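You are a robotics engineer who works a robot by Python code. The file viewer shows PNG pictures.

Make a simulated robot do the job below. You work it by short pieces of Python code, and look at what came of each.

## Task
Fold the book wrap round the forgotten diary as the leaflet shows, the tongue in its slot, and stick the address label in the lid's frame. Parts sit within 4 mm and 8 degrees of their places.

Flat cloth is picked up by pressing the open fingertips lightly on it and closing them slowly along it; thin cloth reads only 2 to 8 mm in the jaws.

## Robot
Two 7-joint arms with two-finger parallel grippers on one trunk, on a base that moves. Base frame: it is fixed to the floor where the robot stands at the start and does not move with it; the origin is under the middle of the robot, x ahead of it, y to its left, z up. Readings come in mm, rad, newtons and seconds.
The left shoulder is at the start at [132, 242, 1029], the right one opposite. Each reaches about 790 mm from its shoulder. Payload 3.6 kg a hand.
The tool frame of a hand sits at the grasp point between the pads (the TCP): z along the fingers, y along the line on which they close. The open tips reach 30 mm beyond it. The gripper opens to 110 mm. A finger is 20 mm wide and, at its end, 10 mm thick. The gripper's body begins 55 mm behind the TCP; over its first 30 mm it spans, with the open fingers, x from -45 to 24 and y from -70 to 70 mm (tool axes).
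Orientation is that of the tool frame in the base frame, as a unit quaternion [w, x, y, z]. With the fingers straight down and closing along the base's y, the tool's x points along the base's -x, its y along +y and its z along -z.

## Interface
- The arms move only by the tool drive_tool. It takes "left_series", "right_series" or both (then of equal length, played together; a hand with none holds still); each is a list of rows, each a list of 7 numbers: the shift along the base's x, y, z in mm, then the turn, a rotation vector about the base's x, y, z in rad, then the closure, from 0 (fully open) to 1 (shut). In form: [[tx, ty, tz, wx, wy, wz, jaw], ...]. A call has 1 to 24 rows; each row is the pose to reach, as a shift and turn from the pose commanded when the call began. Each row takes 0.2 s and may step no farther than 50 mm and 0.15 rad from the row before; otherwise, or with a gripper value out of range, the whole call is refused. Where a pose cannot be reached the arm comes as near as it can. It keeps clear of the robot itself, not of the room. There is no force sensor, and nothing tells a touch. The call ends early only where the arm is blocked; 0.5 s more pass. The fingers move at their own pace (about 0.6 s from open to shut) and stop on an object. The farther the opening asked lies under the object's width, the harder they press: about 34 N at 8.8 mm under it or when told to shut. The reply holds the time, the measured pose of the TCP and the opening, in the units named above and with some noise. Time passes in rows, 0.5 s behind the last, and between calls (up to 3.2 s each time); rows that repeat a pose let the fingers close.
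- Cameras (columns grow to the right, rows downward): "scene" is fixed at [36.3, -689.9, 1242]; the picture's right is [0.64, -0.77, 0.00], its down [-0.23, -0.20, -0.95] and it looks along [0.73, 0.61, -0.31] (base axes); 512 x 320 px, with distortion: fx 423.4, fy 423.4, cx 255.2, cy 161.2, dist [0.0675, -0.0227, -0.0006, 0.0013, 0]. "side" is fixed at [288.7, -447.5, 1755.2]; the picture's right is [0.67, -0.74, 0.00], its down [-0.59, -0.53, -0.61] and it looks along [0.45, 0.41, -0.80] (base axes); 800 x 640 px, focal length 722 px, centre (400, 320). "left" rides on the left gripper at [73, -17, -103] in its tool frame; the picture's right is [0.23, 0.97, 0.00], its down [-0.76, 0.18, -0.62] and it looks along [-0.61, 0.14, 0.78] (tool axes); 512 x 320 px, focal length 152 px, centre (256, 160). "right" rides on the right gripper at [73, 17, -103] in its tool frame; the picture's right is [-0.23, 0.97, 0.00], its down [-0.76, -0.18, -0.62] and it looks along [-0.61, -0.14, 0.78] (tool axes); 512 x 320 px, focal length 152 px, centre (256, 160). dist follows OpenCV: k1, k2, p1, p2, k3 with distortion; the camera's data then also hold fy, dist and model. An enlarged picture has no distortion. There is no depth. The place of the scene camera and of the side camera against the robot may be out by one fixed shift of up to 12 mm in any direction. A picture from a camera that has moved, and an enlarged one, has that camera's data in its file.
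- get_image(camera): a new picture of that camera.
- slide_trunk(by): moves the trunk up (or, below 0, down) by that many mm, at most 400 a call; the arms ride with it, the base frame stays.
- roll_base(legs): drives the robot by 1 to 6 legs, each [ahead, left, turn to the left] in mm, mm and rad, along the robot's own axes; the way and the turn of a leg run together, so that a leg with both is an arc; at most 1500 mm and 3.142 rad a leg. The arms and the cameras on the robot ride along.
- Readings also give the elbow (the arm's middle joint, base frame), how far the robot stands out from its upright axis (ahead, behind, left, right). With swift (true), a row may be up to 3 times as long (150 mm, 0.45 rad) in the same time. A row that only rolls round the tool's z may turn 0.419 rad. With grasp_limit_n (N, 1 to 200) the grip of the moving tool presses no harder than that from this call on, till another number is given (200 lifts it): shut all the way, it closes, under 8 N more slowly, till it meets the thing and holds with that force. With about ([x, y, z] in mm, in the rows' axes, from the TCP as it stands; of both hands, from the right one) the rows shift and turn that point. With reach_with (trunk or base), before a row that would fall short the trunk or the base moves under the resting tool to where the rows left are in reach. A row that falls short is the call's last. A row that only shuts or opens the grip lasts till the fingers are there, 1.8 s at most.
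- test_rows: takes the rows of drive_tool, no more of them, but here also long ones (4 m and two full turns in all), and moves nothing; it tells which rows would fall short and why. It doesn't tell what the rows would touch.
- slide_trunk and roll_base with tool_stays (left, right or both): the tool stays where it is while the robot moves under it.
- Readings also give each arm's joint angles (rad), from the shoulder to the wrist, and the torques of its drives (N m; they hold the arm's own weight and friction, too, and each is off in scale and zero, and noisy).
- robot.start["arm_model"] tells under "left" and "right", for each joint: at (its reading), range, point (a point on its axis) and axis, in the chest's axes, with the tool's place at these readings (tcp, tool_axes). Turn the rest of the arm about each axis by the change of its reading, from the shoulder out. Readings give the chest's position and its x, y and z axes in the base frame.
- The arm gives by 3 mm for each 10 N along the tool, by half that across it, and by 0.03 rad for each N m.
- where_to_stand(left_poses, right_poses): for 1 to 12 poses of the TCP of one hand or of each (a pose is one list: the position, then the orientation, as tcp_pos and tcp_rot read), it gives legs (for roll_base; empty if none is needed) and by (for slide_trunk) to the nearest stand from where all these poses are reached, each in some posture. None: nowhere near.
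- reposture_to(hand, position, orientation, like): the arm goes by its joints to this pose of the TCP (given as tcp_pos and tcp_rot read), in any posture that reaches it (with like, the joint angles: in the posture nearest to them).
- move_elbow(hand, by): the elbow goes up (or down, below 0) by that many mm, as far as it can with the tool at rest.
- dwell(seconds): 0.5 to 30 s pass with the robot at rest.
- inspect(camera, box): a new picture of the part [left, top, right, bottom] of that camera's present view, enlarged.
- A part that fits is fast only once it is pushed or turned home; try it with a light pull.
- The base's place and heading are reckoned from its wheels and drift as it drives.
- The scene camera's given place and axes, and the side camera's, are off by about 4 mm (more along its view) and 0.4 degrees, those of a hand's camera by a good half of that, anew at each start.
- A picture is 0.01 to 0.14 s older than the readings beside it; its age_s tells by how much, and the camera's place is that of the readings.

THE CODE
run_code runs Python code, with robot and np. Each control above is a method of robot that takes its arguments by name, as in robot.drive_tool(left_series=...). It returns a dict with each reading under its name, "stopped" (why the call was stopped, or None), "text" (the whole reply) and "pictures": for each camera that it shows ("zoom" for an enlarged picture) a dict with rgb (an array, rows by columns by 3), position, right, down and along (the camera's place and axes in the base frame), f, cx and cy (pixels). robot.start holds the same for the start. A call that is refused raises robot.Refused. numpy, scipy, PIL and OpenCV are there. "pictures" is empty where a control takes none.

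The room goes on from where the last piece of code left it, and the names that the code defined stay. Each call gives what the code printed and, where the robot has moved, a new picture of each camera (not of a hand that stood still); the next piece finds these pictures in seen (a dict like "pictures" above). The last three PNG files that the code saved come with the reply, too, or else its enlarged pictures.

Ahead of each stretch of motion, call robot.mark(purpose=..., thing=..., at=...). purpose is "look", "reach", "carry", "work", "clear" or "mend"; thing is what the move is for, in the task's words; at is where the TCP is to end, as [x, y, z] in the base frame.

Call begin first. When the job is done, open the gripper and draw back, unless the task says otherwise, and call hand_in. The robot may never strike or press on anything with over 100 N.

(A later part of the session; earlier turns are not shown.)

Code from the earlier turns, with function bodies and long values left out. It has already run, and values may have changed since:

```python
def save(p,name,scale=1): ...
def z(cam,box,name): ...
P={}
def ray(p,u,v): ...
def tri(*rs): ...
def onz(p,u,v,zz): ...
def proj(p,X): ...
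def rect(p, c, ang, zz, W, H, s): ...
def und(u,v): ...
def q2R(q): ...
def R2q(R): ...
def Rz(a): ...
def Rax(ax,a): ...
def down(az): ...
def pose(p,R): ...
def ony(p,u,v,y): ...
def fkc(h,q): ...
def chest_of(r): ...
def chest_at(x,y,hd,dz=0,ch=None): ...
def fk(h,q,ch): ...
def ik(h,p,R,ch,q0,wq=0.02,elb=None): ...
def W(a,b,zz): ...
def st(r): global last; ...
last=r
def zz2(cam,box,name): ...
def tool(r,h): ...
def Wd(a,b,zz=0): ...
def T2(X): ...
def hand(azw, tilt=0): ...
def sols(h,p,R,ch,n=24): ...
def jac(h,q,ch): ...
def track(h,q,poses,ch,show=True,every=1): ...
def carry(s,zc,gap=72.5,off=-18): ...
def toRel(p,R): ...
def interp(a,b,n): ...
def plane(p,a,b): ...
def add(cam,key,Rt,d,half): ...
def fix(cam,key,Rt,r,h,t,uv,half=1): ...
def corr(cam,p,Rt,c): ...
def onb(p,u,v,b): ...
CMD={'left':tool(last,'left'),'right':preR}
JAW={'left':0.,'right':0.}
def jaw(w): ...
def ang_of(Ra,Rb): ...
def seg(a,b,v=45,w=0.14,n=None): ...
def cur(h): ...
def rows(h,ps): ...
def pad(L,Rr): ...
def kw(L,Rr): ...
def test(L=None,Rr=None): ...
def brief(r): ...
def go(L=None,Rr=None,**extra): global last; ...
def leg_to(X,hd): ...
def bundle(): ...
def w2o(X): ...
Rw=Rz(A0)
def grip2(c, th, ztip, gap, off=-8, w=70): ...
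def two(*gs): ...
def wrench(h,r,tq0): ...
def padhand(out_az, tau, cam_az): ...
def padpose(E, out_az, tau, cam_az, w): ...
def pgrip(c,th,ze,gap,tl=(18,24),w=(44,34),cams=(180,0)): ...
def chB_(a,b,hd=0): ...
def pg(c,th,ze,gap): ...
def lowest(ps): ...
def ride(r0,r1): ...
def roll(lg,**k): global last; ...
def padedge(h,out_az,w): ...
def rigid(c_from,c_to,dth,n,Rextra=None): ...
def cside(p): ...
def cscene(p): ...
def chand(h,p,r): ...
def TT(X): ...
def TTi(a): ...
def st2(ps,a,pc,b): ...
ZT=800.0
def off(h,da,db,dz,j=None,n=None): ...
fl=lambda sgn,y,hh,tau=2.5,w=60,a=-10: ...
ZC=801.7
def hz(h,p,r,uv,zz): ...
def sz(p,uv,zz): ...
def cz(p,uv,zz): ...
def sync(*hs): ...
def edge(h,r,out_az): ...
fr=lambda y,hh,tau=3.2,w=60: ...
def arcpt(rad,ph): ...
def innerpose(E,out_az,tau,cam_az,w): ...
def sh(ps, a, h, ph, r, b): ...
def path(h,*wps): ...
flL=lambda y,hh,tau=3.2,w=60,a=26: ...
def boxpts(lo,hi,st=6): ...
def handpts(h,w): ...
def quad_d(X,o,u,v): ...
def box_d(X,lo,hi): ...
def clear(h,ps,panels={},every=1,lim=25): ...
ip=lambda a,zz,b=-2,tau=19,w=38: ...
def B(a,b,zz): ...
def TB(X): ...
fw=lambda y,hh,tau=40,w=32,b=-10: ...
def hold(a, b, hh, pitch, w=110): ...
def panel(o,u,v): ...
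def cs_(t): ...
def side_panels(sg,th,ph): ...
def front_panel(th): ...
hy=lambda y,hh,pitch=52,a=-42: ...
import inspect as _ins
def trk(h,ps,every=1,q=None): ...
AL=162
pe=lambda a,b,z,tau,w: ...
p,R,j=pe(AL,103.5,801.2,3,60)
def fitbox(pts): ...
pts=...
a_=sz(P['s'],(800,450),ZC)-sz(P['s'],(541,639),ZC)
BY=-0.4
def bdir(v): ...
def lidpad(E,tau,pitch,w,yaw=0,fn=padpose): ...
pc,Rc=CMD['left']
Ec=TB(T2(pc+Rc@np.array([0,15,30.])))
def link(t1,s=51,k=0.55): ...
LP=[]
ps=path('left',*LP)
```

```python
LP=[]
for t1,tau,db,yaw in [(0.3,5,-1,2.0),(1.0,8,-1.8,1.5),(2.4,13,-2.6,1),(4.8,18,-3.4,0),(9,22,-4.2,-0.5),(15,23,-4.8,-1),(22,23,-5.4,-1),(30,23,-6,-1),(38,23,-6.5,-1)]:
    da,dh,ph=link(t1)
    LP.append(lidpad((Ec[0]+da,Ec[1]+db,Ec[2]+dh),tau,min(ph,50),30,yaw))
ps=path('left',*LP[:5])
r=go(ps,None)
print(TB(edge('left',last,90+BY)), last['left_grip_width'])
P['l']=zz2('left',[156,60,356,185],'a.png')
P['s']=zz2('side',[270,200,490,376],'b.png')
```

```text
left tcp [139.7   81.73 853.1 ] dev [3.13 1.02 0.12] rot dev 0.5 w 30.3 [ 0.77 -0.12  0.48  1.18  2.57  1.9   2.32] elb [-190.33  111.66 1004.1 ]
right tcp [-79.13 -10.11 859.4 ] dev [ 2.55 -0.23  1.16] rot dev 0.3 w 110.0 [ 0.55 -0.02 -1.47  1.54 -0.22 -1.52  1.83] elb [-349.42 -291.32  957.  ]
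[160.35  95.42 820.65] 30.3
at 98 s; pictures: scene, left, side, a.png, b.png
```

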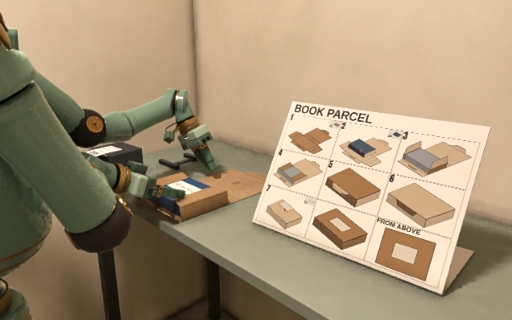

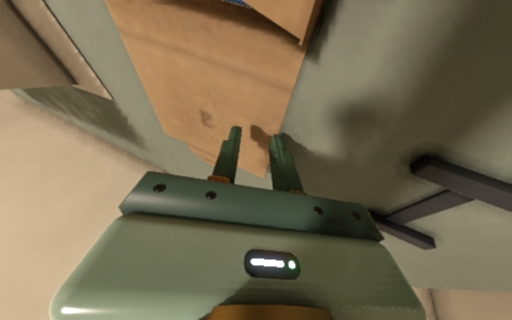

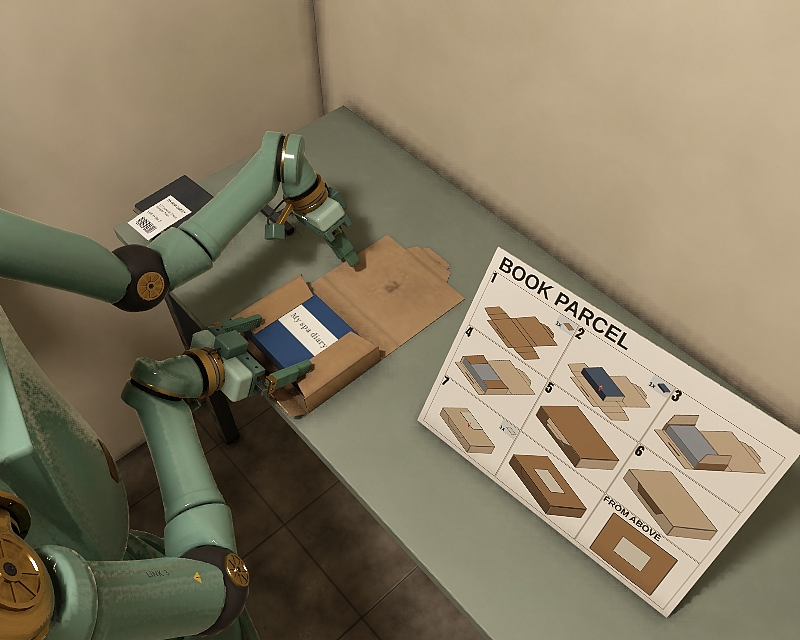

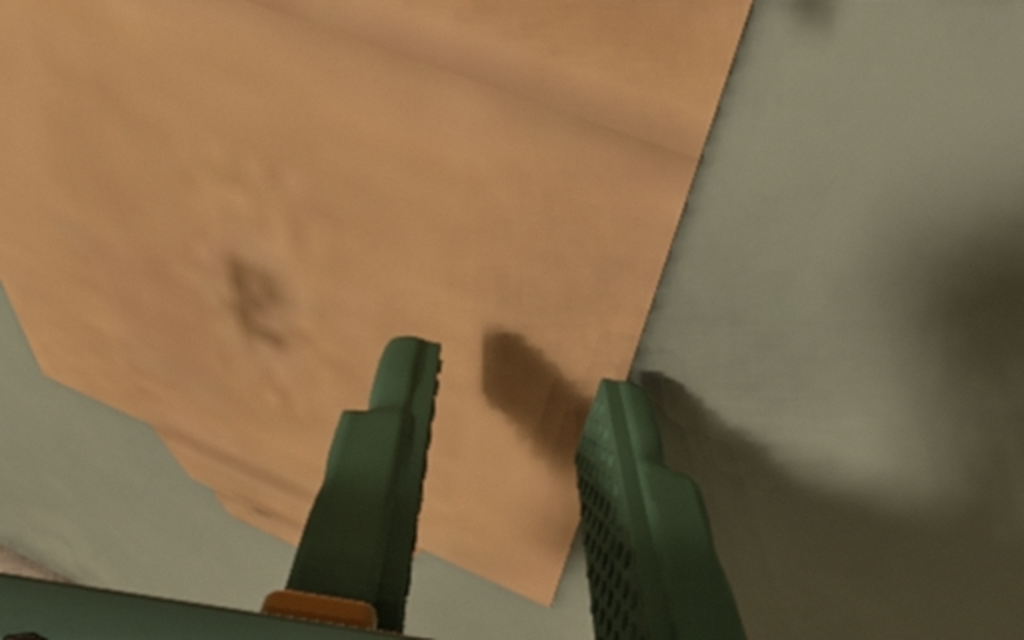

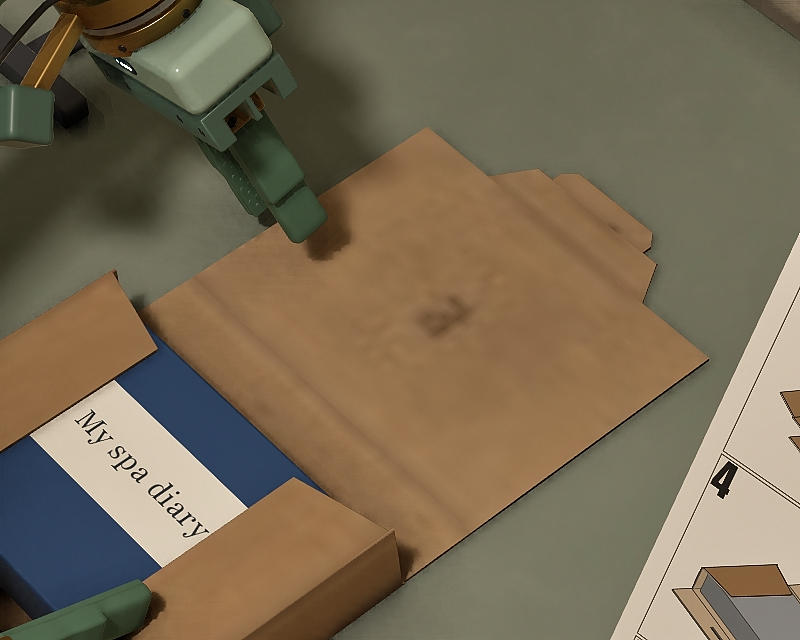

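```python
BY=-0.55; BC=np.array([-13.0,-9.9])
robot.mark(purpose='mend',thing="the book wrap's lid",at=list(map(float,lidpad((150,103,800.3),3,0,44)[0])))
ps=path('left',lidpad((153,102,812),11,6,40),lidpad((150,103.5,803),4,1,44),lidpad((150,103,800.3),3,0,44))
r=go(ps,None)
print(TB(edge('left',last,90+BY)), last['left_grip_width'])
P['l']=zz2('left',[206,100,326,175],'a.png')
```

```text
left tcp [139.33  73.25 832.1 ] dev [1.55 2.   0.69] rot dev 0.5 w 44.3 [ 0.96 -0.09  0.34  0.76  2.27  1.9   2.58] elb [-147.33  106.65 1052.  ]
right tcp [-79.14 -10.01 859.4 ] dev [ 2.54 -0.13  1.16] rot dev 0.3 w 110.0 [ 0.55 -0.02 -1.47  1.54 -0.22 -1.52  1.83] elb [-351.91 -286.44  955.9 ]
[151.51 105.11 800.95] 44.3
at 100 s; pictures: scene, left, side, a.png
```

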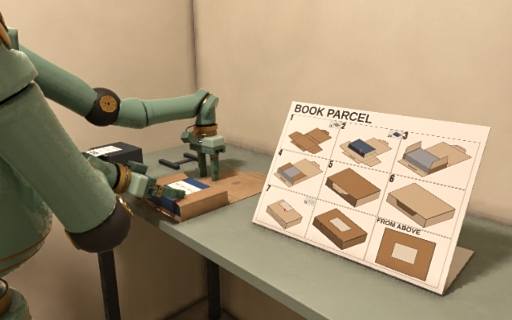

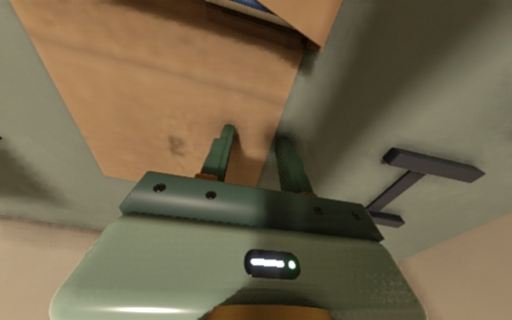

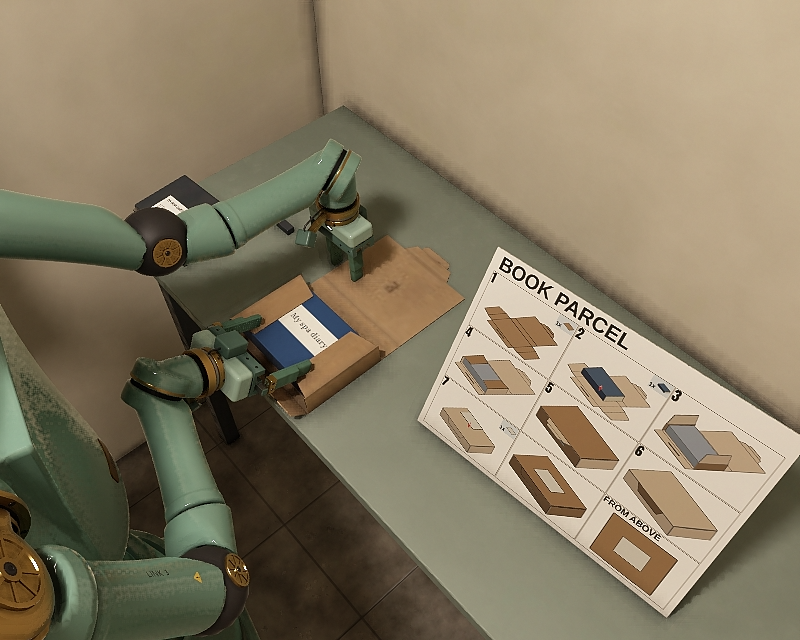

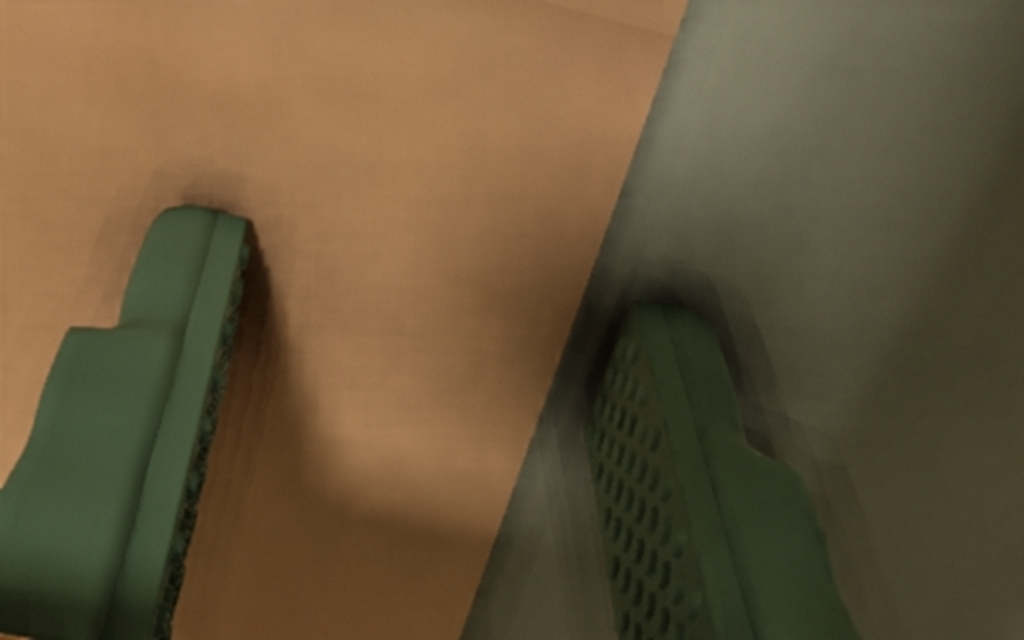

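```python
LP=[]
for b,z,tau in [(100.5,798.9,3),(97.5,798.9,3),(95,799.4,5),(92.5,800.6,8),(90,802.2,12),(88,804.5,16),(86.5,809,20),(85.5,818,22)]:
    dh=max(0,z-800); ph=np.degrees(dh/77)*1.22
    LP.append(lidpad((151-dh*dh/140+ (98-b)*0.45,b,z),tau,ph,44,-0.3*max(0,98-b)))
robot.mark(purpose='work',thing="the book wrap's lid",at=list(map(float,LP[-1][0])))
ps=path('left',*LP); print(len(ps))
r=go(ps,None,grasp_limit_n=5)
print(TB(edge('left',last,90+BY)), last['left_grip_width'])
P['l']=zz2('left',[156,60,356,185],'a.png')
P['s']=zz2('side',[270,200,490,376],'b.png')
```

```text
9
left tcp [132.71  66.07 853.7 ] dev [1.39 0.99 1.27] rot dev 0.6 w 44.3 [ 0.74 -0.15  0.47  1.23  2.57  1.9   2.27] elb [-196.57  100.49  998.1 ]
right tcp [-79.13 -10.11 859.4 ] dev [ 2.55 -0.23  1.16] rot dev 0.3 w 110.0 [ 0.55 -0.02 -1.47  1.54 -0.22 -1.52  1.83] elb [-351.51 -288.41  952.6 ]
[155.65  86.48 819.16] 44.3
Traceback (most recent call last):
  File "code95", line 9, in <module>
    P['l']=zz2('left',[156,60,356,185],'a.png')
           ~~~^^^^^^^^^^^^^^^^^^^^^^^^^^^^^^^^^
  File "code14", line 3, in zz2
    p=z(cam,box,name)
TypeError: 'int' object is not callable
at 102 s; pictures: scene, left, side
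```

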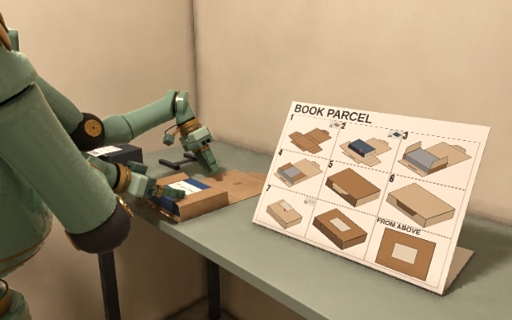

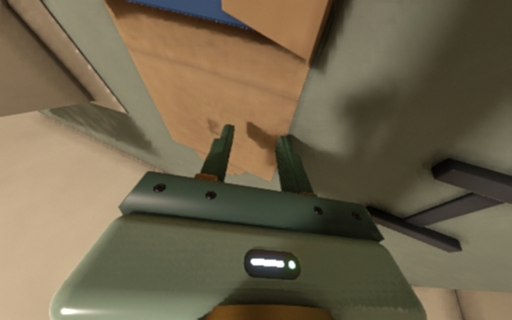

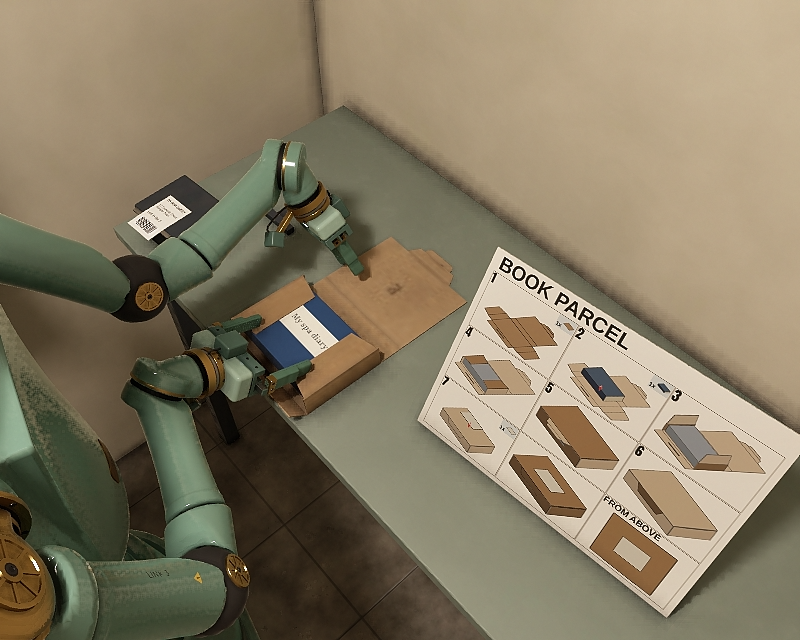

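```python
print({k:(v if k!='rgb' else v.shape) for k,v in P['s'].items()})
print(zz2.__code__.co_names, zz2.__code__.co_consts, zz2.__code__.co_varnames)
from PIL import Image
def z(cam,box,name):
    r=robot.inspect(camera=cam,box=box); p=r['pictures']['zoom']
    Image.fromarray(np.asarray(p['rgb']).astype('uint8')).save(name); return p
P['l']=zz2('left',[156,60,356,185],'a.png')
P['s']=zz2('side',[270,200,490,376],'b.png')
print({k:(v if k!='rgb' else v.shape) for k,v in P['s'].items()})
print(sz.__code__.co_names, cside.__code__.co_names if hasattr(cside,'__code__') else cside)
```

```text
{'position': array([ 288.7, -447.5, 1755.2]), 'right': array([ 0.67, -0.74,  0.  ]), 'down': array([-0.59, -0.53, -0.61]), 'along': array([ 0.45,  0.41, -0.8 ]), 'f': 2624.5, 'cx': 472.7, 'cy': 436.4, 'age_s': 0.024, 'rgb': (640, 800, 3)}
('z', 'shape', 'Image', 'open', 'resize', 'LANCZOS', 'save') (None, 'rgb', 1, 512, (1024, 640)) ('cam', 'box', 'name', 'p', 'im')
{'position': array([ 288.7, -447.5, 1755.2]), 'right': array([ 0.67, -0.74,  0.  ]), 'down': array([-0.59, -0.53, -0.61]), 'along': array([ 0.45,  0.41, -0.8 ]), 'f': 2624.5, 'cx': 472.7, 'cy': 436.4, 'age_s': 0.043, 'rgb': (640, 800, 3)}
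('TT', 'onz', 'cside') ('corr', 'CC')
at 102 s; pictures: a.png, b.png
```

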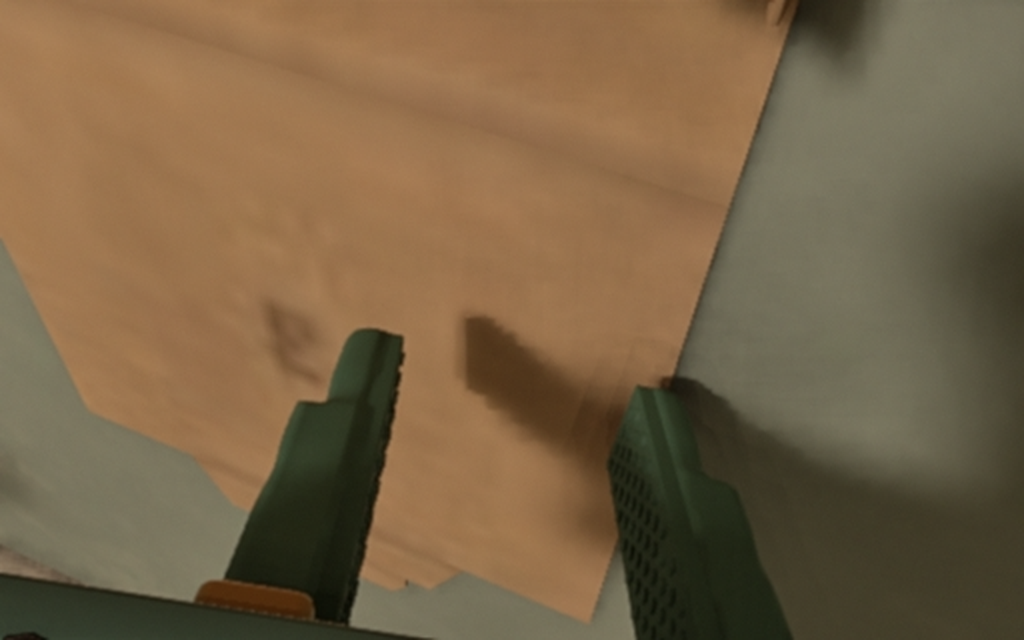

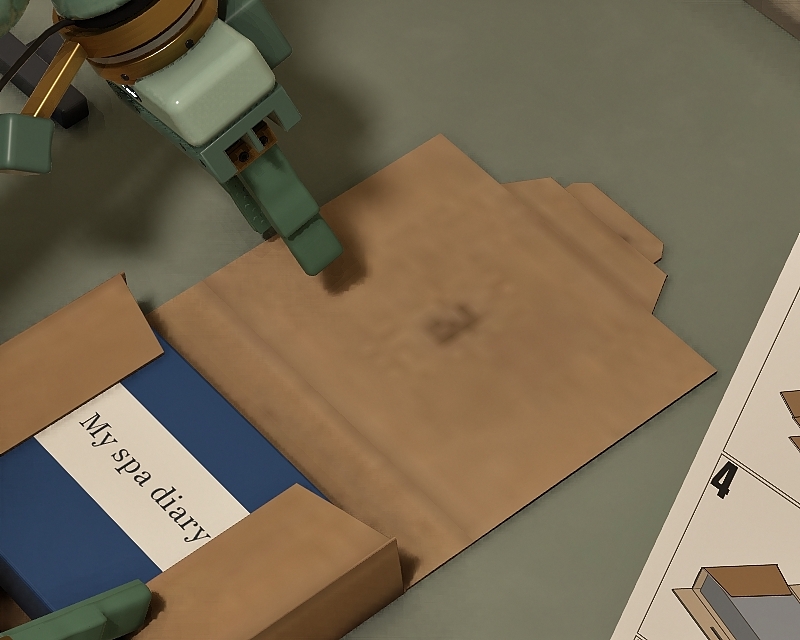

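```python
pts=[(sz(P['s'],(441,134),ZC),(260.7,99.7)),(sz(P['s'],(717,371),ZC),(260.6,-99.3))]
print(pts); print(fitbox(pts))
for uv in [(441,134),(717,371),(155,312),(405,592)]: print(sz(P['s'],uv,ZC), TB(sz(P['s'],uv,ZC)))
a_=sz(P['s'],(441,134),ZC)-sz(P['s'],(155,312),ZC); print(np.degrees(np.arctan2(a_[1],a_[0])))
a_=sz(P['s'],(717,371),ZC)-sz(P['s'],(405,592),ZC); print(np.degrees(np.arctan2(a_[1],a_[0])))
P['s2']=zz2('side',[380,240,480,320],'b.png')
P['c']=zz2('scene',[200,150,285,203],'a.png')
```

```text
[(array([250.03,  79.09, 801.7 ]), (260.7, 99.7)), (array([ 244.03, -119.24,  801.7 ]), (260.6, -99.3))]
res [[0.0, 0.3], [-0.0, -0.3]]
(array([-13.51, -12.52]), np.float64(-1.7051847170855212))
[250.03  79.09 801.7 ] [262.17  91.51 801.7 ]
[ 244.03 -119.24  801.7 ] [ 258.07 -106.87  801.7 ]
[ 73.06  83.51 801.7 ] [ 85.16  94.23 801.7 ]
[  55.53 -114.52  801.7 ] [  69.53 -103.96  801.7 ]
-1.4316463549493046
-1.4332546685026517
at 102 s; pictures: b.png, a.png
```

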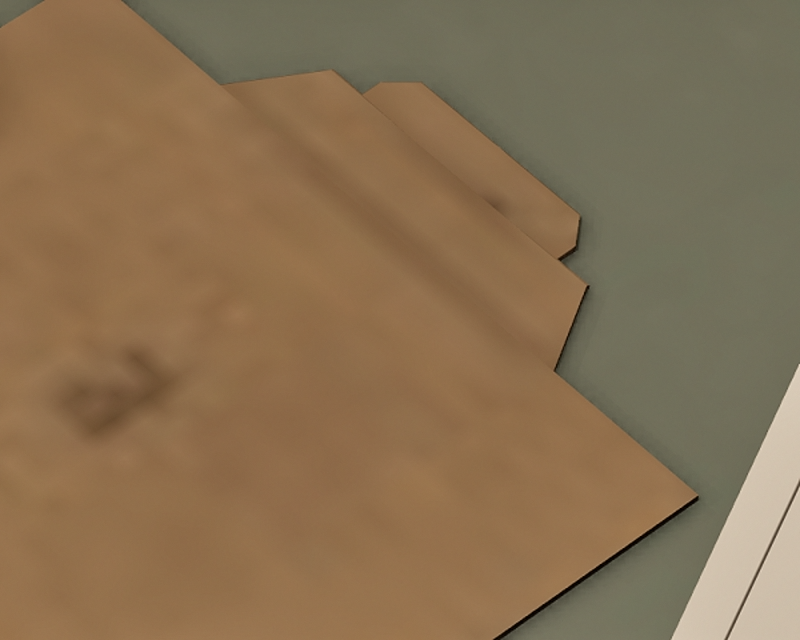

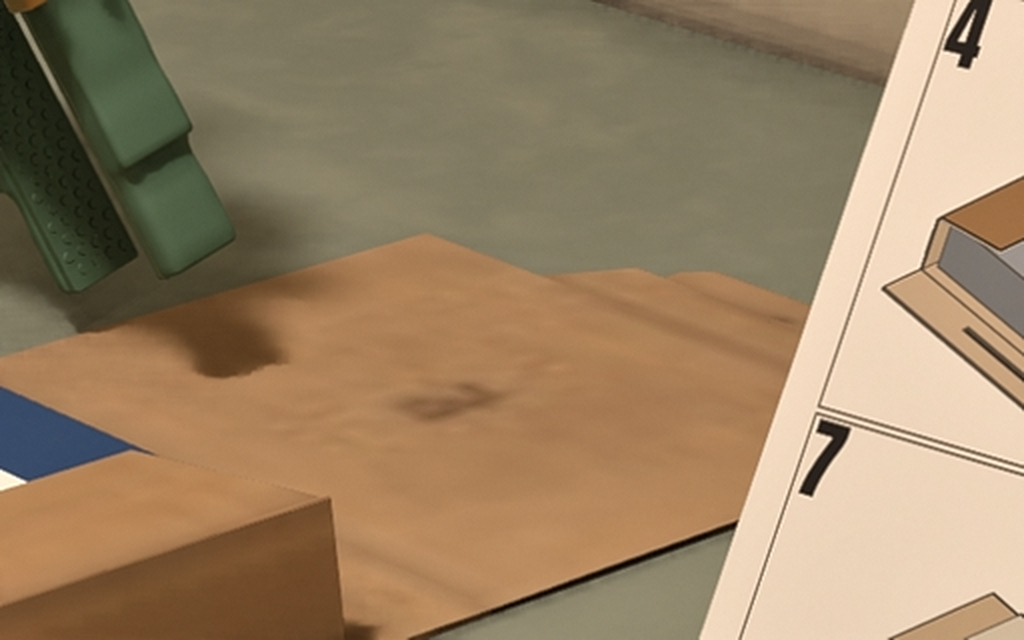

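```python
BY=-1.5; BC=np.array([-13.4,-13.2])
def corner(E,tau,lam,w,phi=0,yaw=0):
    _,R,j=padpose(B(*E),90+BY+yaw,0,180+BY+yaw,w)
    Y=Rax(np.array([0,0,1.]),yaw)
    bb=Y@bdir((0,1,0)); ee=Y@bdir((np.cos(np.radians(phi)),0,np.sin(np.radians(phi))))
    R=Rax(-ee,tau)@Rax(-bb,lam)@R
    return W(*B(*E))-R@np.array([10,w/2,30.]),R,j
def cmeas(r):
    p,R=tool(r,'left'); w=r['left_grip_width']
    return TB(T2(p+R@np.array([10,w/2,30.]))),TB(T2(p+R@np.array([10,-w/2,30.]))),TB(T2(p+R@np.array([10,w/2+10,30.])))
p,R,j=corner((248,105,801),10,33,100); print(np.round(Rw.T@R,2) , np.round(R,2))
for lam in (30,35,40):
    ps=path('left',corner((200,103,822),10,25,80),corner((246,106,806),3,lam,100),corner((248,104,800),1.5,lam,100))
    print(lam,len(ps),robot.test_rows(**kw(ps,None))['text'][:200]); q1=trk('left',ps,3)
clear('left',ps)
print(cmeas(last))
```

```text
[[-0.84  0.03  0.54]
 [-0.07  0.98 -0.16]
 [-0.54 -0.17 -0.83]] [[-0.84  0.12  0.52]
 [ 0.01  0.98 -0.21]
 [-0.54 -0.17 -0.83]]
30 6 every row is in reach
l 0 err 0.0 [ 0.77 -0.19  0.47  1.19  2.52  1.77  2.37] elb [-194.99   88.35 1006.48] wr [  92.18  119.38 1026.3 ]
l 3 err 0.0 [ 0.91 -0.22  0.48  0.9   2.43  1.31  2.73] elb [-169.66   75.13 1037.52] wr [ 119.01   65.97 1017.18]
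l 5 err 0.0 [ 1.03 -0.16  0.47  0.56  2.37  1.04  2.96] elb [-142.77   85.45 1067.05] wr [134.74  42.11 996.81]
35 6 every row is in reach
l 0 err 0.0 [ 0.77 -0.19  0.47  1.19  2.52  1.77  2.37] elb [-194.99   88.35 1006.48] wr [  92.18  119.38 1026.3 ]
l 3 err 0.0 [ 0.87 -0.23  0.48  0.95  2.44  1.28  2.73] elb [-178.6    71.06 1029.87] wr [ 110.38   65.86 1012.88]
l 5 err 0.0 [ 0.93 -0.21  0.48  0.72  2.39  0.99  2.93] elb [-163.83   75.06 1044.37] wr [118.1   42.29 987.23]
40 7 every row is in reach
l 0 err 0.0 [ 0.77 -0.19  0.47  1.19  2.52  1.77  2.37] elb [-194.99   88.35 1006.48] wr [  92.18  119.38 1026.3 ]
l 3 err 0.0 [ 0.84 -0.25  0.48  1.03  2.46  1.32  2.68] elb [-186.51   68.7  1023.08] wr [ 102.91   71.36 1015.64]
l 6 err 0.0 [ 0.86 -0.25  0.49  0.82  2.42  0.91  2.92] elb [-181.23   67.57 1028.96] wr [102.34  42.41 976.24]
0 [149.12  60.28 854.92] f+/table 14
1 [166.92  55.49 857.4 ] f+/table 17
2 [184.73  50.7  859.88] f+/table 20
3 [197.28  46.55 852.58] f+/table 15
4 [209.84  42.4  845.29] f+/table 10 f-/table 19
5 [222.4   38.25 837.99] f+/table 5 f-/table 11
6 [224.33  35.38 830.71] f+/table 0 f-/table 3
(array([144.92,  92.76, 816.34]), array([138.67,  51.72, 831.79]), array([146.34, 102.03, 812.85]))
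at 102 s; pictures: scene, side
```

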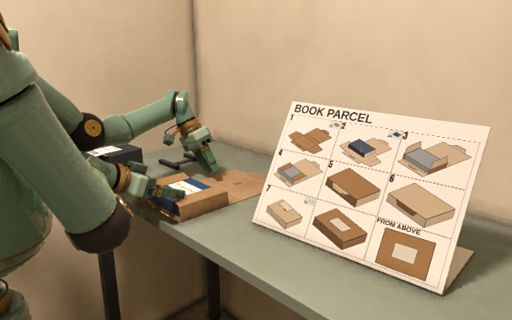

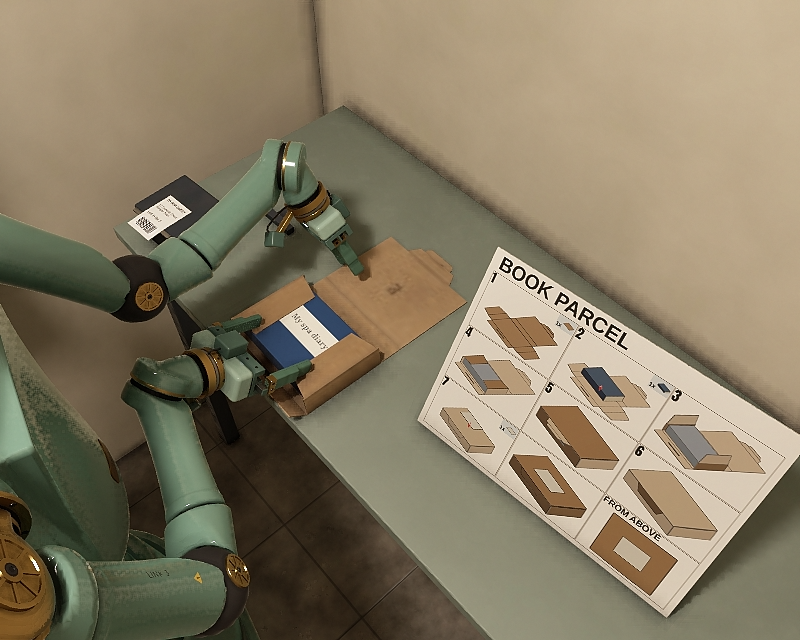

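```python
am=robot.start['arm_model']; print(type(am['left']), am['left'].keys() if isinstance(am['left'],dict) else len(am['left']))
print(str(am['left'])[:900])
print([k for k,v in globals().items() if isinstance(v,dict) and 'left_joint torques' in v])
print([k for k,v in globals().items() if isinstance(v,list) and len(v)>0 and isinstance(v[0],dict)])
print(last['left_joint torques'],last['right_joint torques'],last['left_joint angles'],last['right_joint angles'])
print(robot.start['left_joint torques'],robot.start['right_joint torques'],robot.start['left_joint angles'],robot.start['right_joint angles'])
print(chest_of(last))
```

```text
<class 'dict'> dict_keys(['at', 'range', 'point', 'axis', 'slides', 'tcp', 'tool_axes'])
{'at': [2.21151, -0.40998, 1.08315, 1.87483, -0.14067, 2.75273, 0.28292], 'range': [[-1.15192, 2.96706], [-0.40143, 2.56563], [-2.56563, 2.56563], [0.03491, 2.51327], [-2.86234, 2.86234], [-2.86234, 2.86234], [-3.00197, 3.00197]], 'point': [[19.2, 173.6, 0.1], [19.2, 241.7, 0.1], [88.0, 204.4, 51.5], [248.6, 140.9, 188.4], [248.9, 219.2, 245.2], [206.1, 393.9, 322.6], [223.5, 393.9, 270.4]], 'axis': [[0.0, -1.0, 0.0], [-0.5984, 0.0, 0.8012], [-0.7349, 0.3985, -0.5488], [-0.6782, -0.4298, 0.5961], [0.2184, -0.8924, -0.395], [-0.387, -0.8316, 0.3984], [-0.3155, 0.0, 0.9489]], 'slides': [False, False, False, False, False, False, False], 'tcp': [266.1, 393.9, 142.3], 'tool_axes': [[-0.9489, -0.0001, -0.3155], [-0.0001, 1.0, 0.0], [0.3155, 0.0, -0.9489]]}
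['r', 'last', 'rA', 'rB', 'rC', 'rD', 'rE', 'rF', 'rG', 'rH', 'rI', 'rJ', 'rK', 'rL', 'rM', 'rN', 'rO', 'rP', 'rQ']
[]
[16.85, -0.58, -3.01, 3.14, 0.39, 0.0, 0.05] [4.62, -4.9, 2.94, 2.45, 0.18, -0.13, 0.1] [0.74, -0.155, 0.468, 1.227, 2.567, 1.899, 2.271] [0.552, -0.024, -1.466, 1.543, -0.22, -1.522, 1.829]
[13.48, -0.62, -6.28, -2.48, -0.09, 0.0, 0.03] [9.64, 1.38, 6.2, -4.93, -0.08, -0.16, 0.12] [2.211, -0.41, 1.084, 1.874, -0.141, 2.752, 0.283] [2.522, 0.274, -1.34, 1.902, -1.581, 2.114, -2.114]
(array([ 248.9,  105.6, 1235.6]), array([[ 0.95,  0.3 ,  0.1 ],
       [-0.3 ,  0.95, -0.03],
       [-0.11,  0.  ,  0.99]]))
at 102 s; pictures: none, as the robot has not moved
```

```python
from scipy.spatial.transform import Rotation as Rot
def chain(h,r):
    m=am[h]; q=np.array(r[h+'_joint angles']); pc=np.array(r['chest position']); Rc=np.array(r['chest axes']).T
    Racc=np.eye(3); t=np.zeros(3); out=[]
    for i in range(7):
        ax=Racc@np.array(m['axis'][i]); pt=Racc@np.array(m['point'][i])+t
        out.append((pc+Rc@pt,Rc@ax))
        Q=Rot.from_rotvec(ax/np.linalg.norm(ax)*(q[i]-m['at'][i])).as_matrix()
        Racc=Q@Racc; t=Q@(t-pt)+pt
    return out
for n in ['rA','rB','rC','rD','rE','rF','rG','rH','rI','rJ','rK','rL','rM','rN','rO','rP','rQ','last']:
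    r_=globals()[n]; s=n+' t=%.0f '%r_['time']
    for h in ('left','right'):
        ch=chain(h,r_); p,R=tool(r_,h); com=p-R[:,2]*110; tip=p+R[:,2]*30
        lev=[np.dot(ch[j][1],np.cross(com-ch[j][0],[0,0,1]))/1000 for j in (4,5)]
        lt=[np.dot(ch[j][1],np.cross(tip-ch[j][0],[0,0,1]))/1000 for j in (4,5)]
        s+=' | %s z=%.0f lev %.3f %.3f tip %.3f %.3f tq %s'%(h[0],tip[2],*lev,*lt,r_[h+'_joint torques'][4:6])
    print(s)
```

```text
rA t=8  | l z=1055 lev -0.001 -0.001 tip -0.001 -0.001 tq [-0.07, -0.03] | r z=930 lev 0.001 0.007 tip 0.005 0.019 tq [0.0, -0.15]
rB t=12  | l z=915 lev 0.009 0.008 tip 0.022 0.020 tq [0.12, 0.02] | r z=930 lev 0.001 0.006 tip 0.004 0.018 tq [-0.07, -0.05]
rC t=18  | l z=915 lev 0.007 0.006 tip 0.020 0.018 tq [-0.02, 0.04] | r z=930 lev 0.002 0.007 tip 0.005 0.019 tq [-0.1, -0.04]
rD t=41  | l z=844 lev 0.010 0.014 tip 0.029 0.040 tq [2.58, 3.57] | r z=840 lev -0.030 -0.017 tip -0.083 -0.047 tq [-4.36, -3.02]
rE t=49  | l z=813 lev 0.003 0.001 tip 0.008 0.005 tq [-0.08, 0.06] | r z=814 lev 0.001 0.004 tip 0.004 0.010 tq [-0.14, -0.16]
rF t=51  | l z=813 lev 0.003 0.002 tip 0.008 0.005 tq [-0.02, 0.08] | r z=831 lev 0.003 0.004 tip 0.007 0.011 tq [0.02, -0.16]
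rG t=58  | l z=802 lev 0.004 0.002 tip 0.010 0.007 tq [0.54, 0.4] | r z=839 lev -0.000 0.001 tip 0.001 0.004 tq [-0.03, 0.24]
rH t=59  | l z=802 lev 0.003 0.002 tip 0.009 0.007 tq [0.16, 0.36] | r z=871 lev 0.003 0.011 tip 0.014 0.031 tq [0.07, -0.07]
rI t=68  | l z=846 lev 0.016 0.009 tip 0.047 0.028 tq [-0.11, 0.1] | r z=830 lev 0.006 0.012 tip 0.019 0.034 tq [-0.07, -0.18]
rJ t=72  | l z=845 lev 0.018 0.011 tip 0.049 0.031 tq [0.09, -0.08] | r z=807 lev -0.007 -0.003 tip -0.018 -0.009 tq [-0.23, -0.19]
rK t=74  | l z=845 lev 0.018 0.011 tip 0.049 0.030 tq [0.26, 0.51] | r z=814 lev -0.026 -0.015 tip -0.071 -0.043 tq [-0.32, -0.41]
rL t=77  | l z=845 lev 0.018 0.011 tip 0.048 0.031 tq [-0.2, -0.51] | r z=793 lev -0.029 -0.018 tip -0.076 -0.048 tq [1.64, 0.85]
rM t=81  | l z=846 lev 0.016 0.009 tip 0.048 0.029 tq [0.14, 0.23] | r z=815 lev -0.032 -0.012 tip -0.086 -0.032 tq [-0.49, -0.26]
rN t=83  | l z=846 lev 0.018 0.011 tip 0.050 0.030 tq [0.17, 0.18] | r z=794 lev -0.028 -0.009 tip -0.074 -0.026 tq [1.2, 0.17]
rO t=87  | l z=845 lev 0.017 0.010 tip 0.048 0.029 tq [0.35, 0.67] | r z=837 lev -0.041 -0.014 tip -0.111 -0.039 tq [-1.19, -0.46]
rP t=91  | l z=845 lev 0.017 0.009 tip 0.048 0.028 tq [0.2, 0.08] | r z=869 lev -0.056 -0.001 tip -0.151 0.000 tq [-0.67, -0.05]
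rQ t=92  | l z=845 lev 0.017 0.009 tip 0.048 0.028 tq [0.26, 0.33] | r z=847 lev -0.069 -0.016 tip -0.188 -0.043 tq [0.11, 0.0]
last t=102  | l z=827 lev 0.034 0.006 tip 0.092 0.017 tq [0.39, 0.0] | r z=847 lev -0.069 -0.016 tip -0.188 -0.044 tq [0.18, -0.13]
at 102 s; pictures: none, as the robot has not moved
```

```python
AL=207; LAM=13
ps=path('left',corner((180,101,815),11,13,75),corner((AL-1,105,806),3,LAM,96),corner((AL,104,799.6),1.6,LAM,96))
print(len(ps),robot.test_rows(**kw(ps,None))['text'][:200]); q1=trk('left',ps,3)
robot.mark(purpose='mend',thing="the book wrap's lid",at=list(map(float,ps[-1][0])))
pr=path('right',off('right',0,0,1.2))
r=go(ps,pr)
print(cmeas(last), last['left_grip_width'], last['left_joint torques'], last['right_joint torques'])
P['l']=zz2('left',[186,90,346,190],'a.png')
```

```text
4 every row is in reach
l 0 err 0.0 [ 0.82 -0.16  0.45  1.09  2.48  1.81  2.41] elb [-181.07   93.32 1017.39] wr [ 107.54  112.8  1029.55]
l 3 err 0.3 [ 1.23 -0.07  0.43  0.19  2.35  1.25  2.97] elb [-107.75  107.83 1121.3 ] wr [ 155.04   44.58 1017.54]
left tcp [197.26  40.18 833.6 ] dev [-0.75  2.    1.19] rot dev 0.4 w 96.5 [ 1.18 -0.09  0.45  0.31  2.32  1.32  2.91] elb [-115.57  102.45 1107.7 ]
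right tcp [-78.77  -9.77 860.2 ] dev [2.92 0.11 0.76] rot dev 0.2 w 110.0 [ 0.55 -0.02 -1.46  1.54 -0.22 -1.52  1.83] elb [-349.67 -289.84  954.8 ]
(array([206.12, 106.14, 800.66]), array([206.52,   9.68, 803.59]), array([206.07, 116.13, 800.35])) 96.5 [19.39, -0.84, -1.9, 3.16, -0.15, -0.3, 0.03] [5.69, -5.65, 3.19, 2.92, -0.1, -0.23, 0.08]
at 103 s; pictures: scene, left, side, a.png
```

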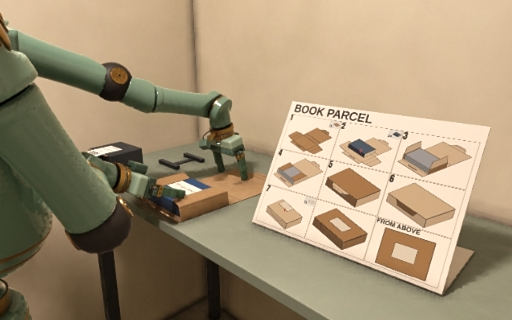

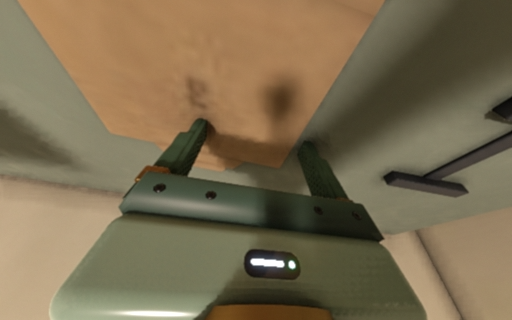

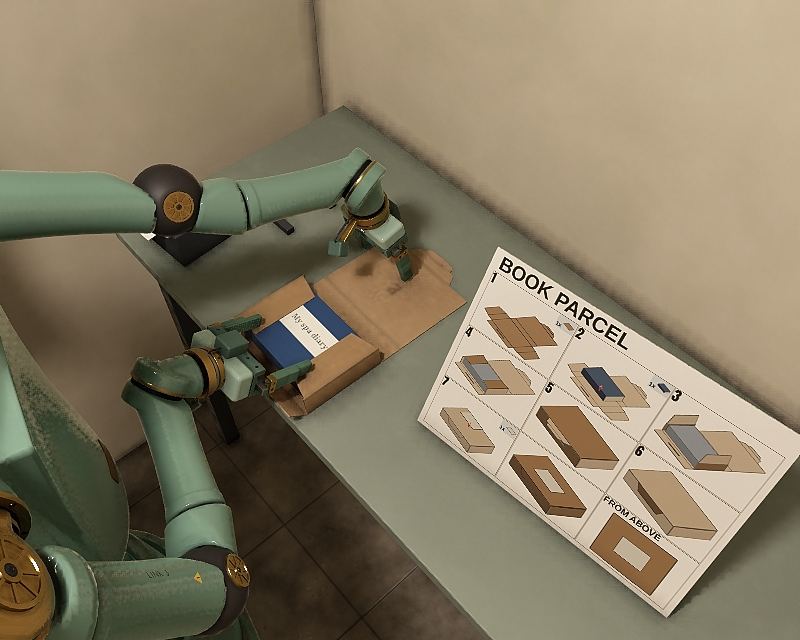

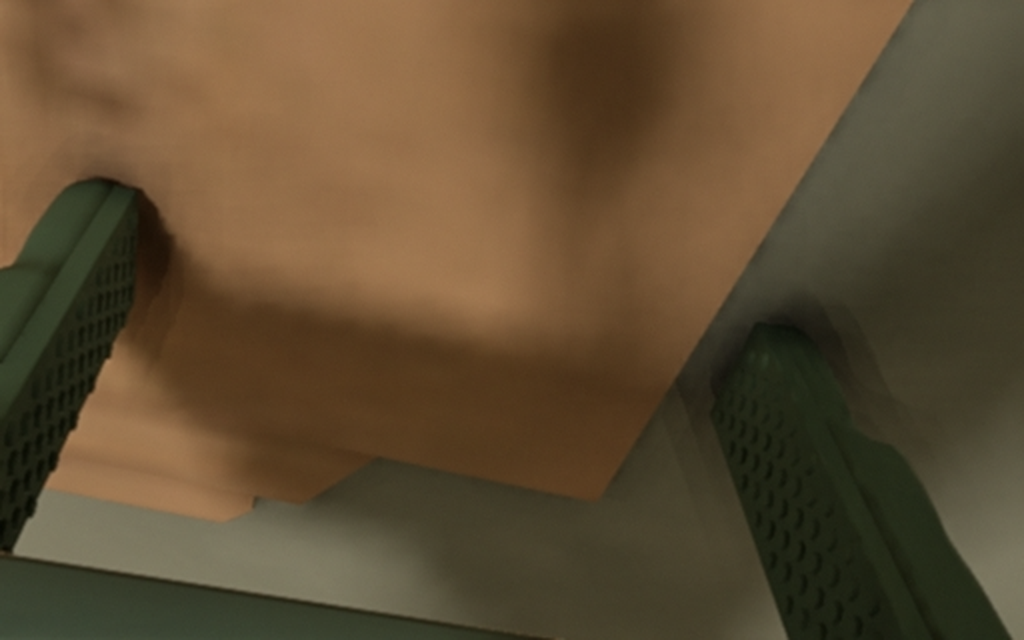

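```python
LP=[corner((a_,b_,z_),t_,l_,96,ph_,yw_) for a_,b_,z_,t_,l_,ph_,yw_ in [(200,101,799.0,1.6,13,0,0),(200,96.5,799.2,1.6,13,0,0),(201,93,803.5,5,13.5,1.5,-0.5),(201.5,90,811,12.8,15,5.5,-1),(201,88,821,20.5,17,11,-1.5),(198.5,87,835,26,20,18,-2)]]
ps=path('left',*LP); print(len(ps),robot.test_rows(**kw(ps,None))['text'][:200])
robot.mark(purpose='work',thing="the book wrap's lid",at=list(map(float,ps[-1][0])))
r=go(ps,None)
print(cmeas(last), last['left_grip_width'], last['left_joint torques'], last['right_joint torques'])
P['l']=zz2('left',[186,90,346,190],'a.png')
P['s']=zz2('side',[270,200,490,376],'b.png')
```

```text
8 every row is in reach
left tcp [179.89  39.07 885.3 ] dev [ 0.81 -0.1   1.6 ] rot dev 0.3 w 96.6 [ 0.91 -0.16  0.54  1.02  2.63  1.76  2.32] elb [-164.33   93.52 1035.4 ]
right tcp [-78.68  -9.66 860.2 ] dev [3.01 0.22 0.76] rot dev 0.2 w 110.0 [ 0.55 -0.02 -1.46  1.54 -0.22 -1.52  1.83] elb [-350.18 -287.68  953.9 ]
(array([199.34,  87.45, 836.63]), array([183.41,   0.89, 876.45]), array([200.99,  96.41, 832.51])) 96.6 [17.93, -0.67, -3.34, 3.1, 0.31, 0.13, 0.1] [5.53, -5.63, 3.28, 2.71, -0.13, -0.24, 0.1]
at 105 s; pictures: scene, left, side, a.png, b.png
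```

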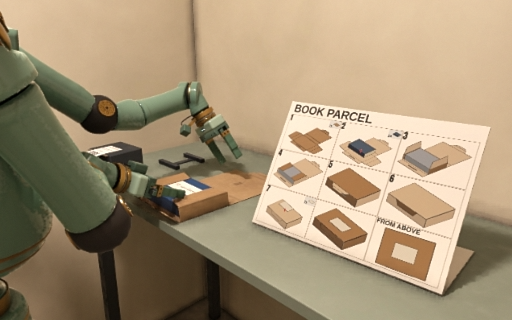

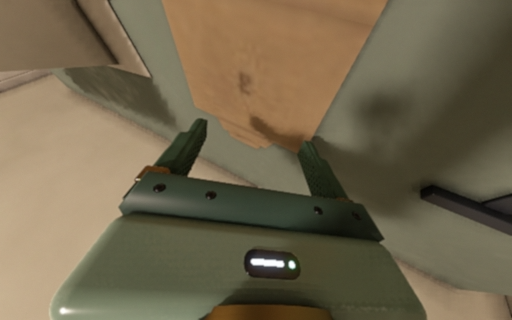

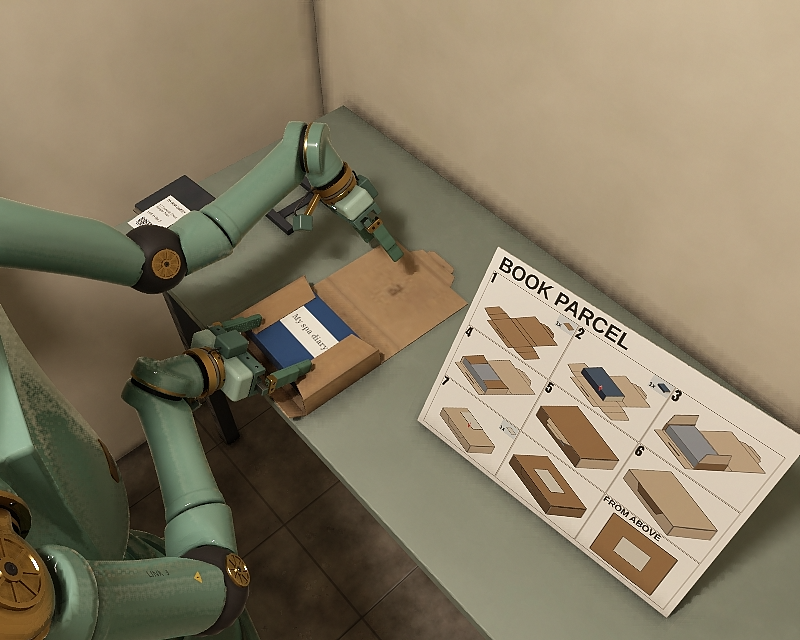

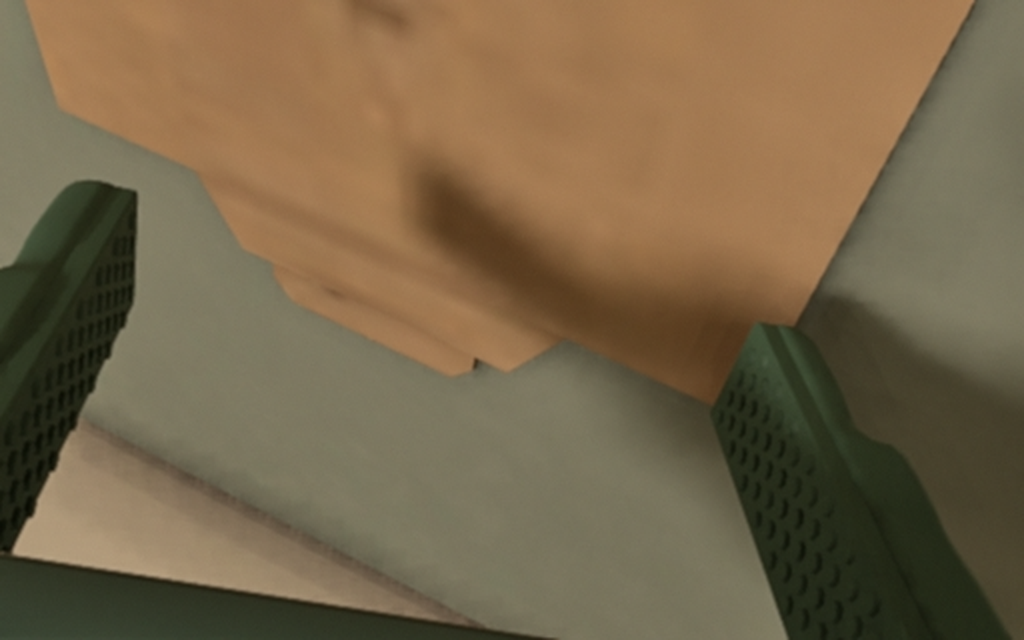

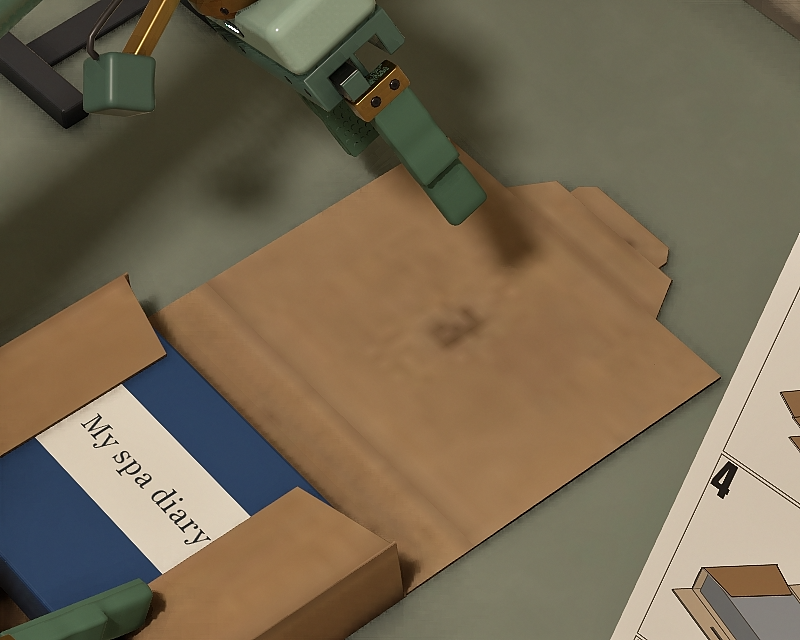

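```python
pts=[(sz(P['s'],(721,378),ZC),(260.6,-99.3)),(sz(P['s'],(657,319),ZC),(261.2,-54.4)),(sz(P['s'],(509,187),ZC),(261.5,54.3))]
print(fitbox(pts))
a_=sz(P['s'],(721,378),ZC)-sz(P['s'],(407,595),ZC); th=np.arctan2(a_[1],a_[0]); print(np.degrees(th))
BY=float(np.degrees(th)); X_=sz(P['s'],(721,378),ZC)[:2]
BC=X_-np.array([[np.cos(th),-np.sin(th)],[np.sin(th),np.cos(th)]])@np.array([260.6,-99.3]); print(BC,BY)
def chest_at(dpsi,dxy=(0,0),dz=0):
    pc,Rc=chest_of(last); ax=np.array(list(last['robot x, y, heading'][:2])+[0.]); Q=Rax(np.array([0,0,1.]),dpsi)
    return ax+Q@(pc-ax)+Rw@np.array([dxy[0],dxy[1],0])+np.array([0,0,dz]),Q@Rc
def far(a,hh,tau,w,b=77,cam=-90,side=0):
    p,R,j=padpose(B(a,b,ZT+hh),BY,tau,cam+BY,w)
    if side:
        e=W(*B(a,b,ZT+hh)); Q=Rax(-bdir((1,0,0)),side); p=e+Q@(p-e); R=Q@R
    return p,R,j
def seq(*wps,start=None,h='left'):
    out=[]; a=start if start is not None else (CMD[h][0],CMD[h][1],JAW[h])
    for w_ in wps: out+=seg(a,w_[:3]); a=w_[:3]
    return out
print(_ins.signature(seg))
qL=np.array(last['left_joint angles']); qR=np.array(last['right_joint angles'])
for dpsi,dxy in ((-15,(10,0)),(-20,(10,0)),(-25,(10,0))):
    ch=chest_at(dpsi,dxy); print('---',dpsi)
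    q=track('left',qL,[CMD['left']]*3,ch,True,5)
    ps=path('left',far(266,25,2,104),far(264,0,1.6,104))
    q=track('left',q,[(p[0],p[1]) for p in ps],ch,True,50)
    track('right',qR,[CMD['right']]*3,ch,True,5)
print(robot.where_to_stand(left_poses=[list(map(float,ps[-1][0]))+list(map(float,R2q(ps[-1][1])))],right_poses=[list(last['right_tcp_pos'])+list(last['right_tcp_rot'])])['text'])
```

```text
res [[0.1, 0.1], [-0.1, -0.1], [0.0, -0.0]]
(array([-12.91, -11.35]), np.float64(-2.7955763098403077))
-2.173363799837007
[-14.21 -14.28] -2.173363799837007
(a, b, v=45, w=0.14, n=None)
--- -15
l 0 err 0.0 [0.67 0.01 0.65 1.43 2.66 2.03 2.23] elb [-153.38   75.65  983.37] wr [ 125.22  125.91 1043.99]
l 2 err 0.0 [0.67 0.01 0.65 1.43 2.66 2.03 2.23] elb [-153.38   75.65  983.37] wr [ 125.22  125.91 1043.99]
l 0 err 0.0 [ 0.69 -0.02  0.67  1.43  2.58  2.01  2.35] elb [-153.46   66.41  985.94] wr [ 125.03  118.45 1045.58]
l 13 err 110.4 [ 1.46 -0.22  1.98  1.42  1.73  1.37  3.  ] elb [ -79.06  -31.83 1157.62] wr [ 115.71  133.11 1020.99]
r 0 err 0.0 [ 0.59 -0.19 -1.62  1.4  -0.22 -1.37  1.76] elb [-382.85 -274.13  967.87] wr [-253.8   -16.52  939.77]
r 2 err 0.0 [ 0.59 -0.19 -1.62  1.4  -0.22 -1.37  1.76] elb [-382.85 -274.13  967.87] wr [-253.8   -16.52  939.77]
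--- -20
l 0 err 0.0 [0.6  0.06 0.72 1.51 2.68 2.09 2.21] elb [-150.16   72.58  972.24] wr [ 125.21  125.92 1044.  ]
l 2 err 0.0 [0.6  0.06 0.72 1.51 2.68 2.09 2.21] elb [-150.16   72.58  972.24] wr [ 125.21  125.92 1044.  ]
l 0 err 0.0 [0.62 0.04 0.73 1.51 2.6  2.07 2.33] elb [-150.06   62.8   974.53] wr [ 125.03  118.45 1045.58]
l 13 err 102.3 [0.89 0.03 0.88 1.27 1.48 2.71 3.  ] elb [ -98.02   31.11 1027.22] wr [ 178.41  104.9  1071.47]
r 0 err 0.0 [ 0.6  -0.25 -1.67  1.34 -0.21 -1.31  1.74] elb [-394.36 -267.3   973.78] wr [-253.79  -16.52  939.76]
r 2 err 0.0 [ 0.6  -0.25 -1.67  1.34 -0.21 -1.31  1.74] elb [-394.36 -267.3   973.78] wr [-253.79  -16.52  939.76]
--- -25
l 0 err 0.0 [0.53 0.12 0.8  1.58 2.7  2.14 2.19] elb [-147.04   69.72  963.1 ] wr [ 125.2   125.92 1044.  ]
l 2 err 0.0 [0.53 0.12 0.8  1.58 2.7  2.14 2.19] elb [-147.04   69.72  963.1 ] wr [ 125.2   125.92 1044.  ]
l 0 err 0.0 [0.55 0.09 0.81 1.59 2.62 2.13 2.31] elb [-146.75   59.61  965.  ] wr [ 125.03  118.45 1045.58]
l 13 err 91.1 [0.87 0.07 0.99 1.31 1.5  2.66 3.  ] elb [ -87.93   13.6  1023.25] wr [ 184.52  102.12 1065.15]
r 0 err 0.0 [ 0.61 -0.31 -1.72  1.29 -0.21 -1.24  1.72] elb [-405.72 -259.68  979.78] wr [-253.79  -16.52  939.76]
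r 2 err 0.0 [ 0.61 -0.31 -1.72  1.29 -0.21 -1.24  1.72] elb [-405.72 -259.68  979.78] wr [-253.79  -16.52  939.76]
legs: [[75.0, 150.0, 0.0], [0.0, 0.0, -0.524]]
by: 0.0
at 105 s; pictures: scene, side
```

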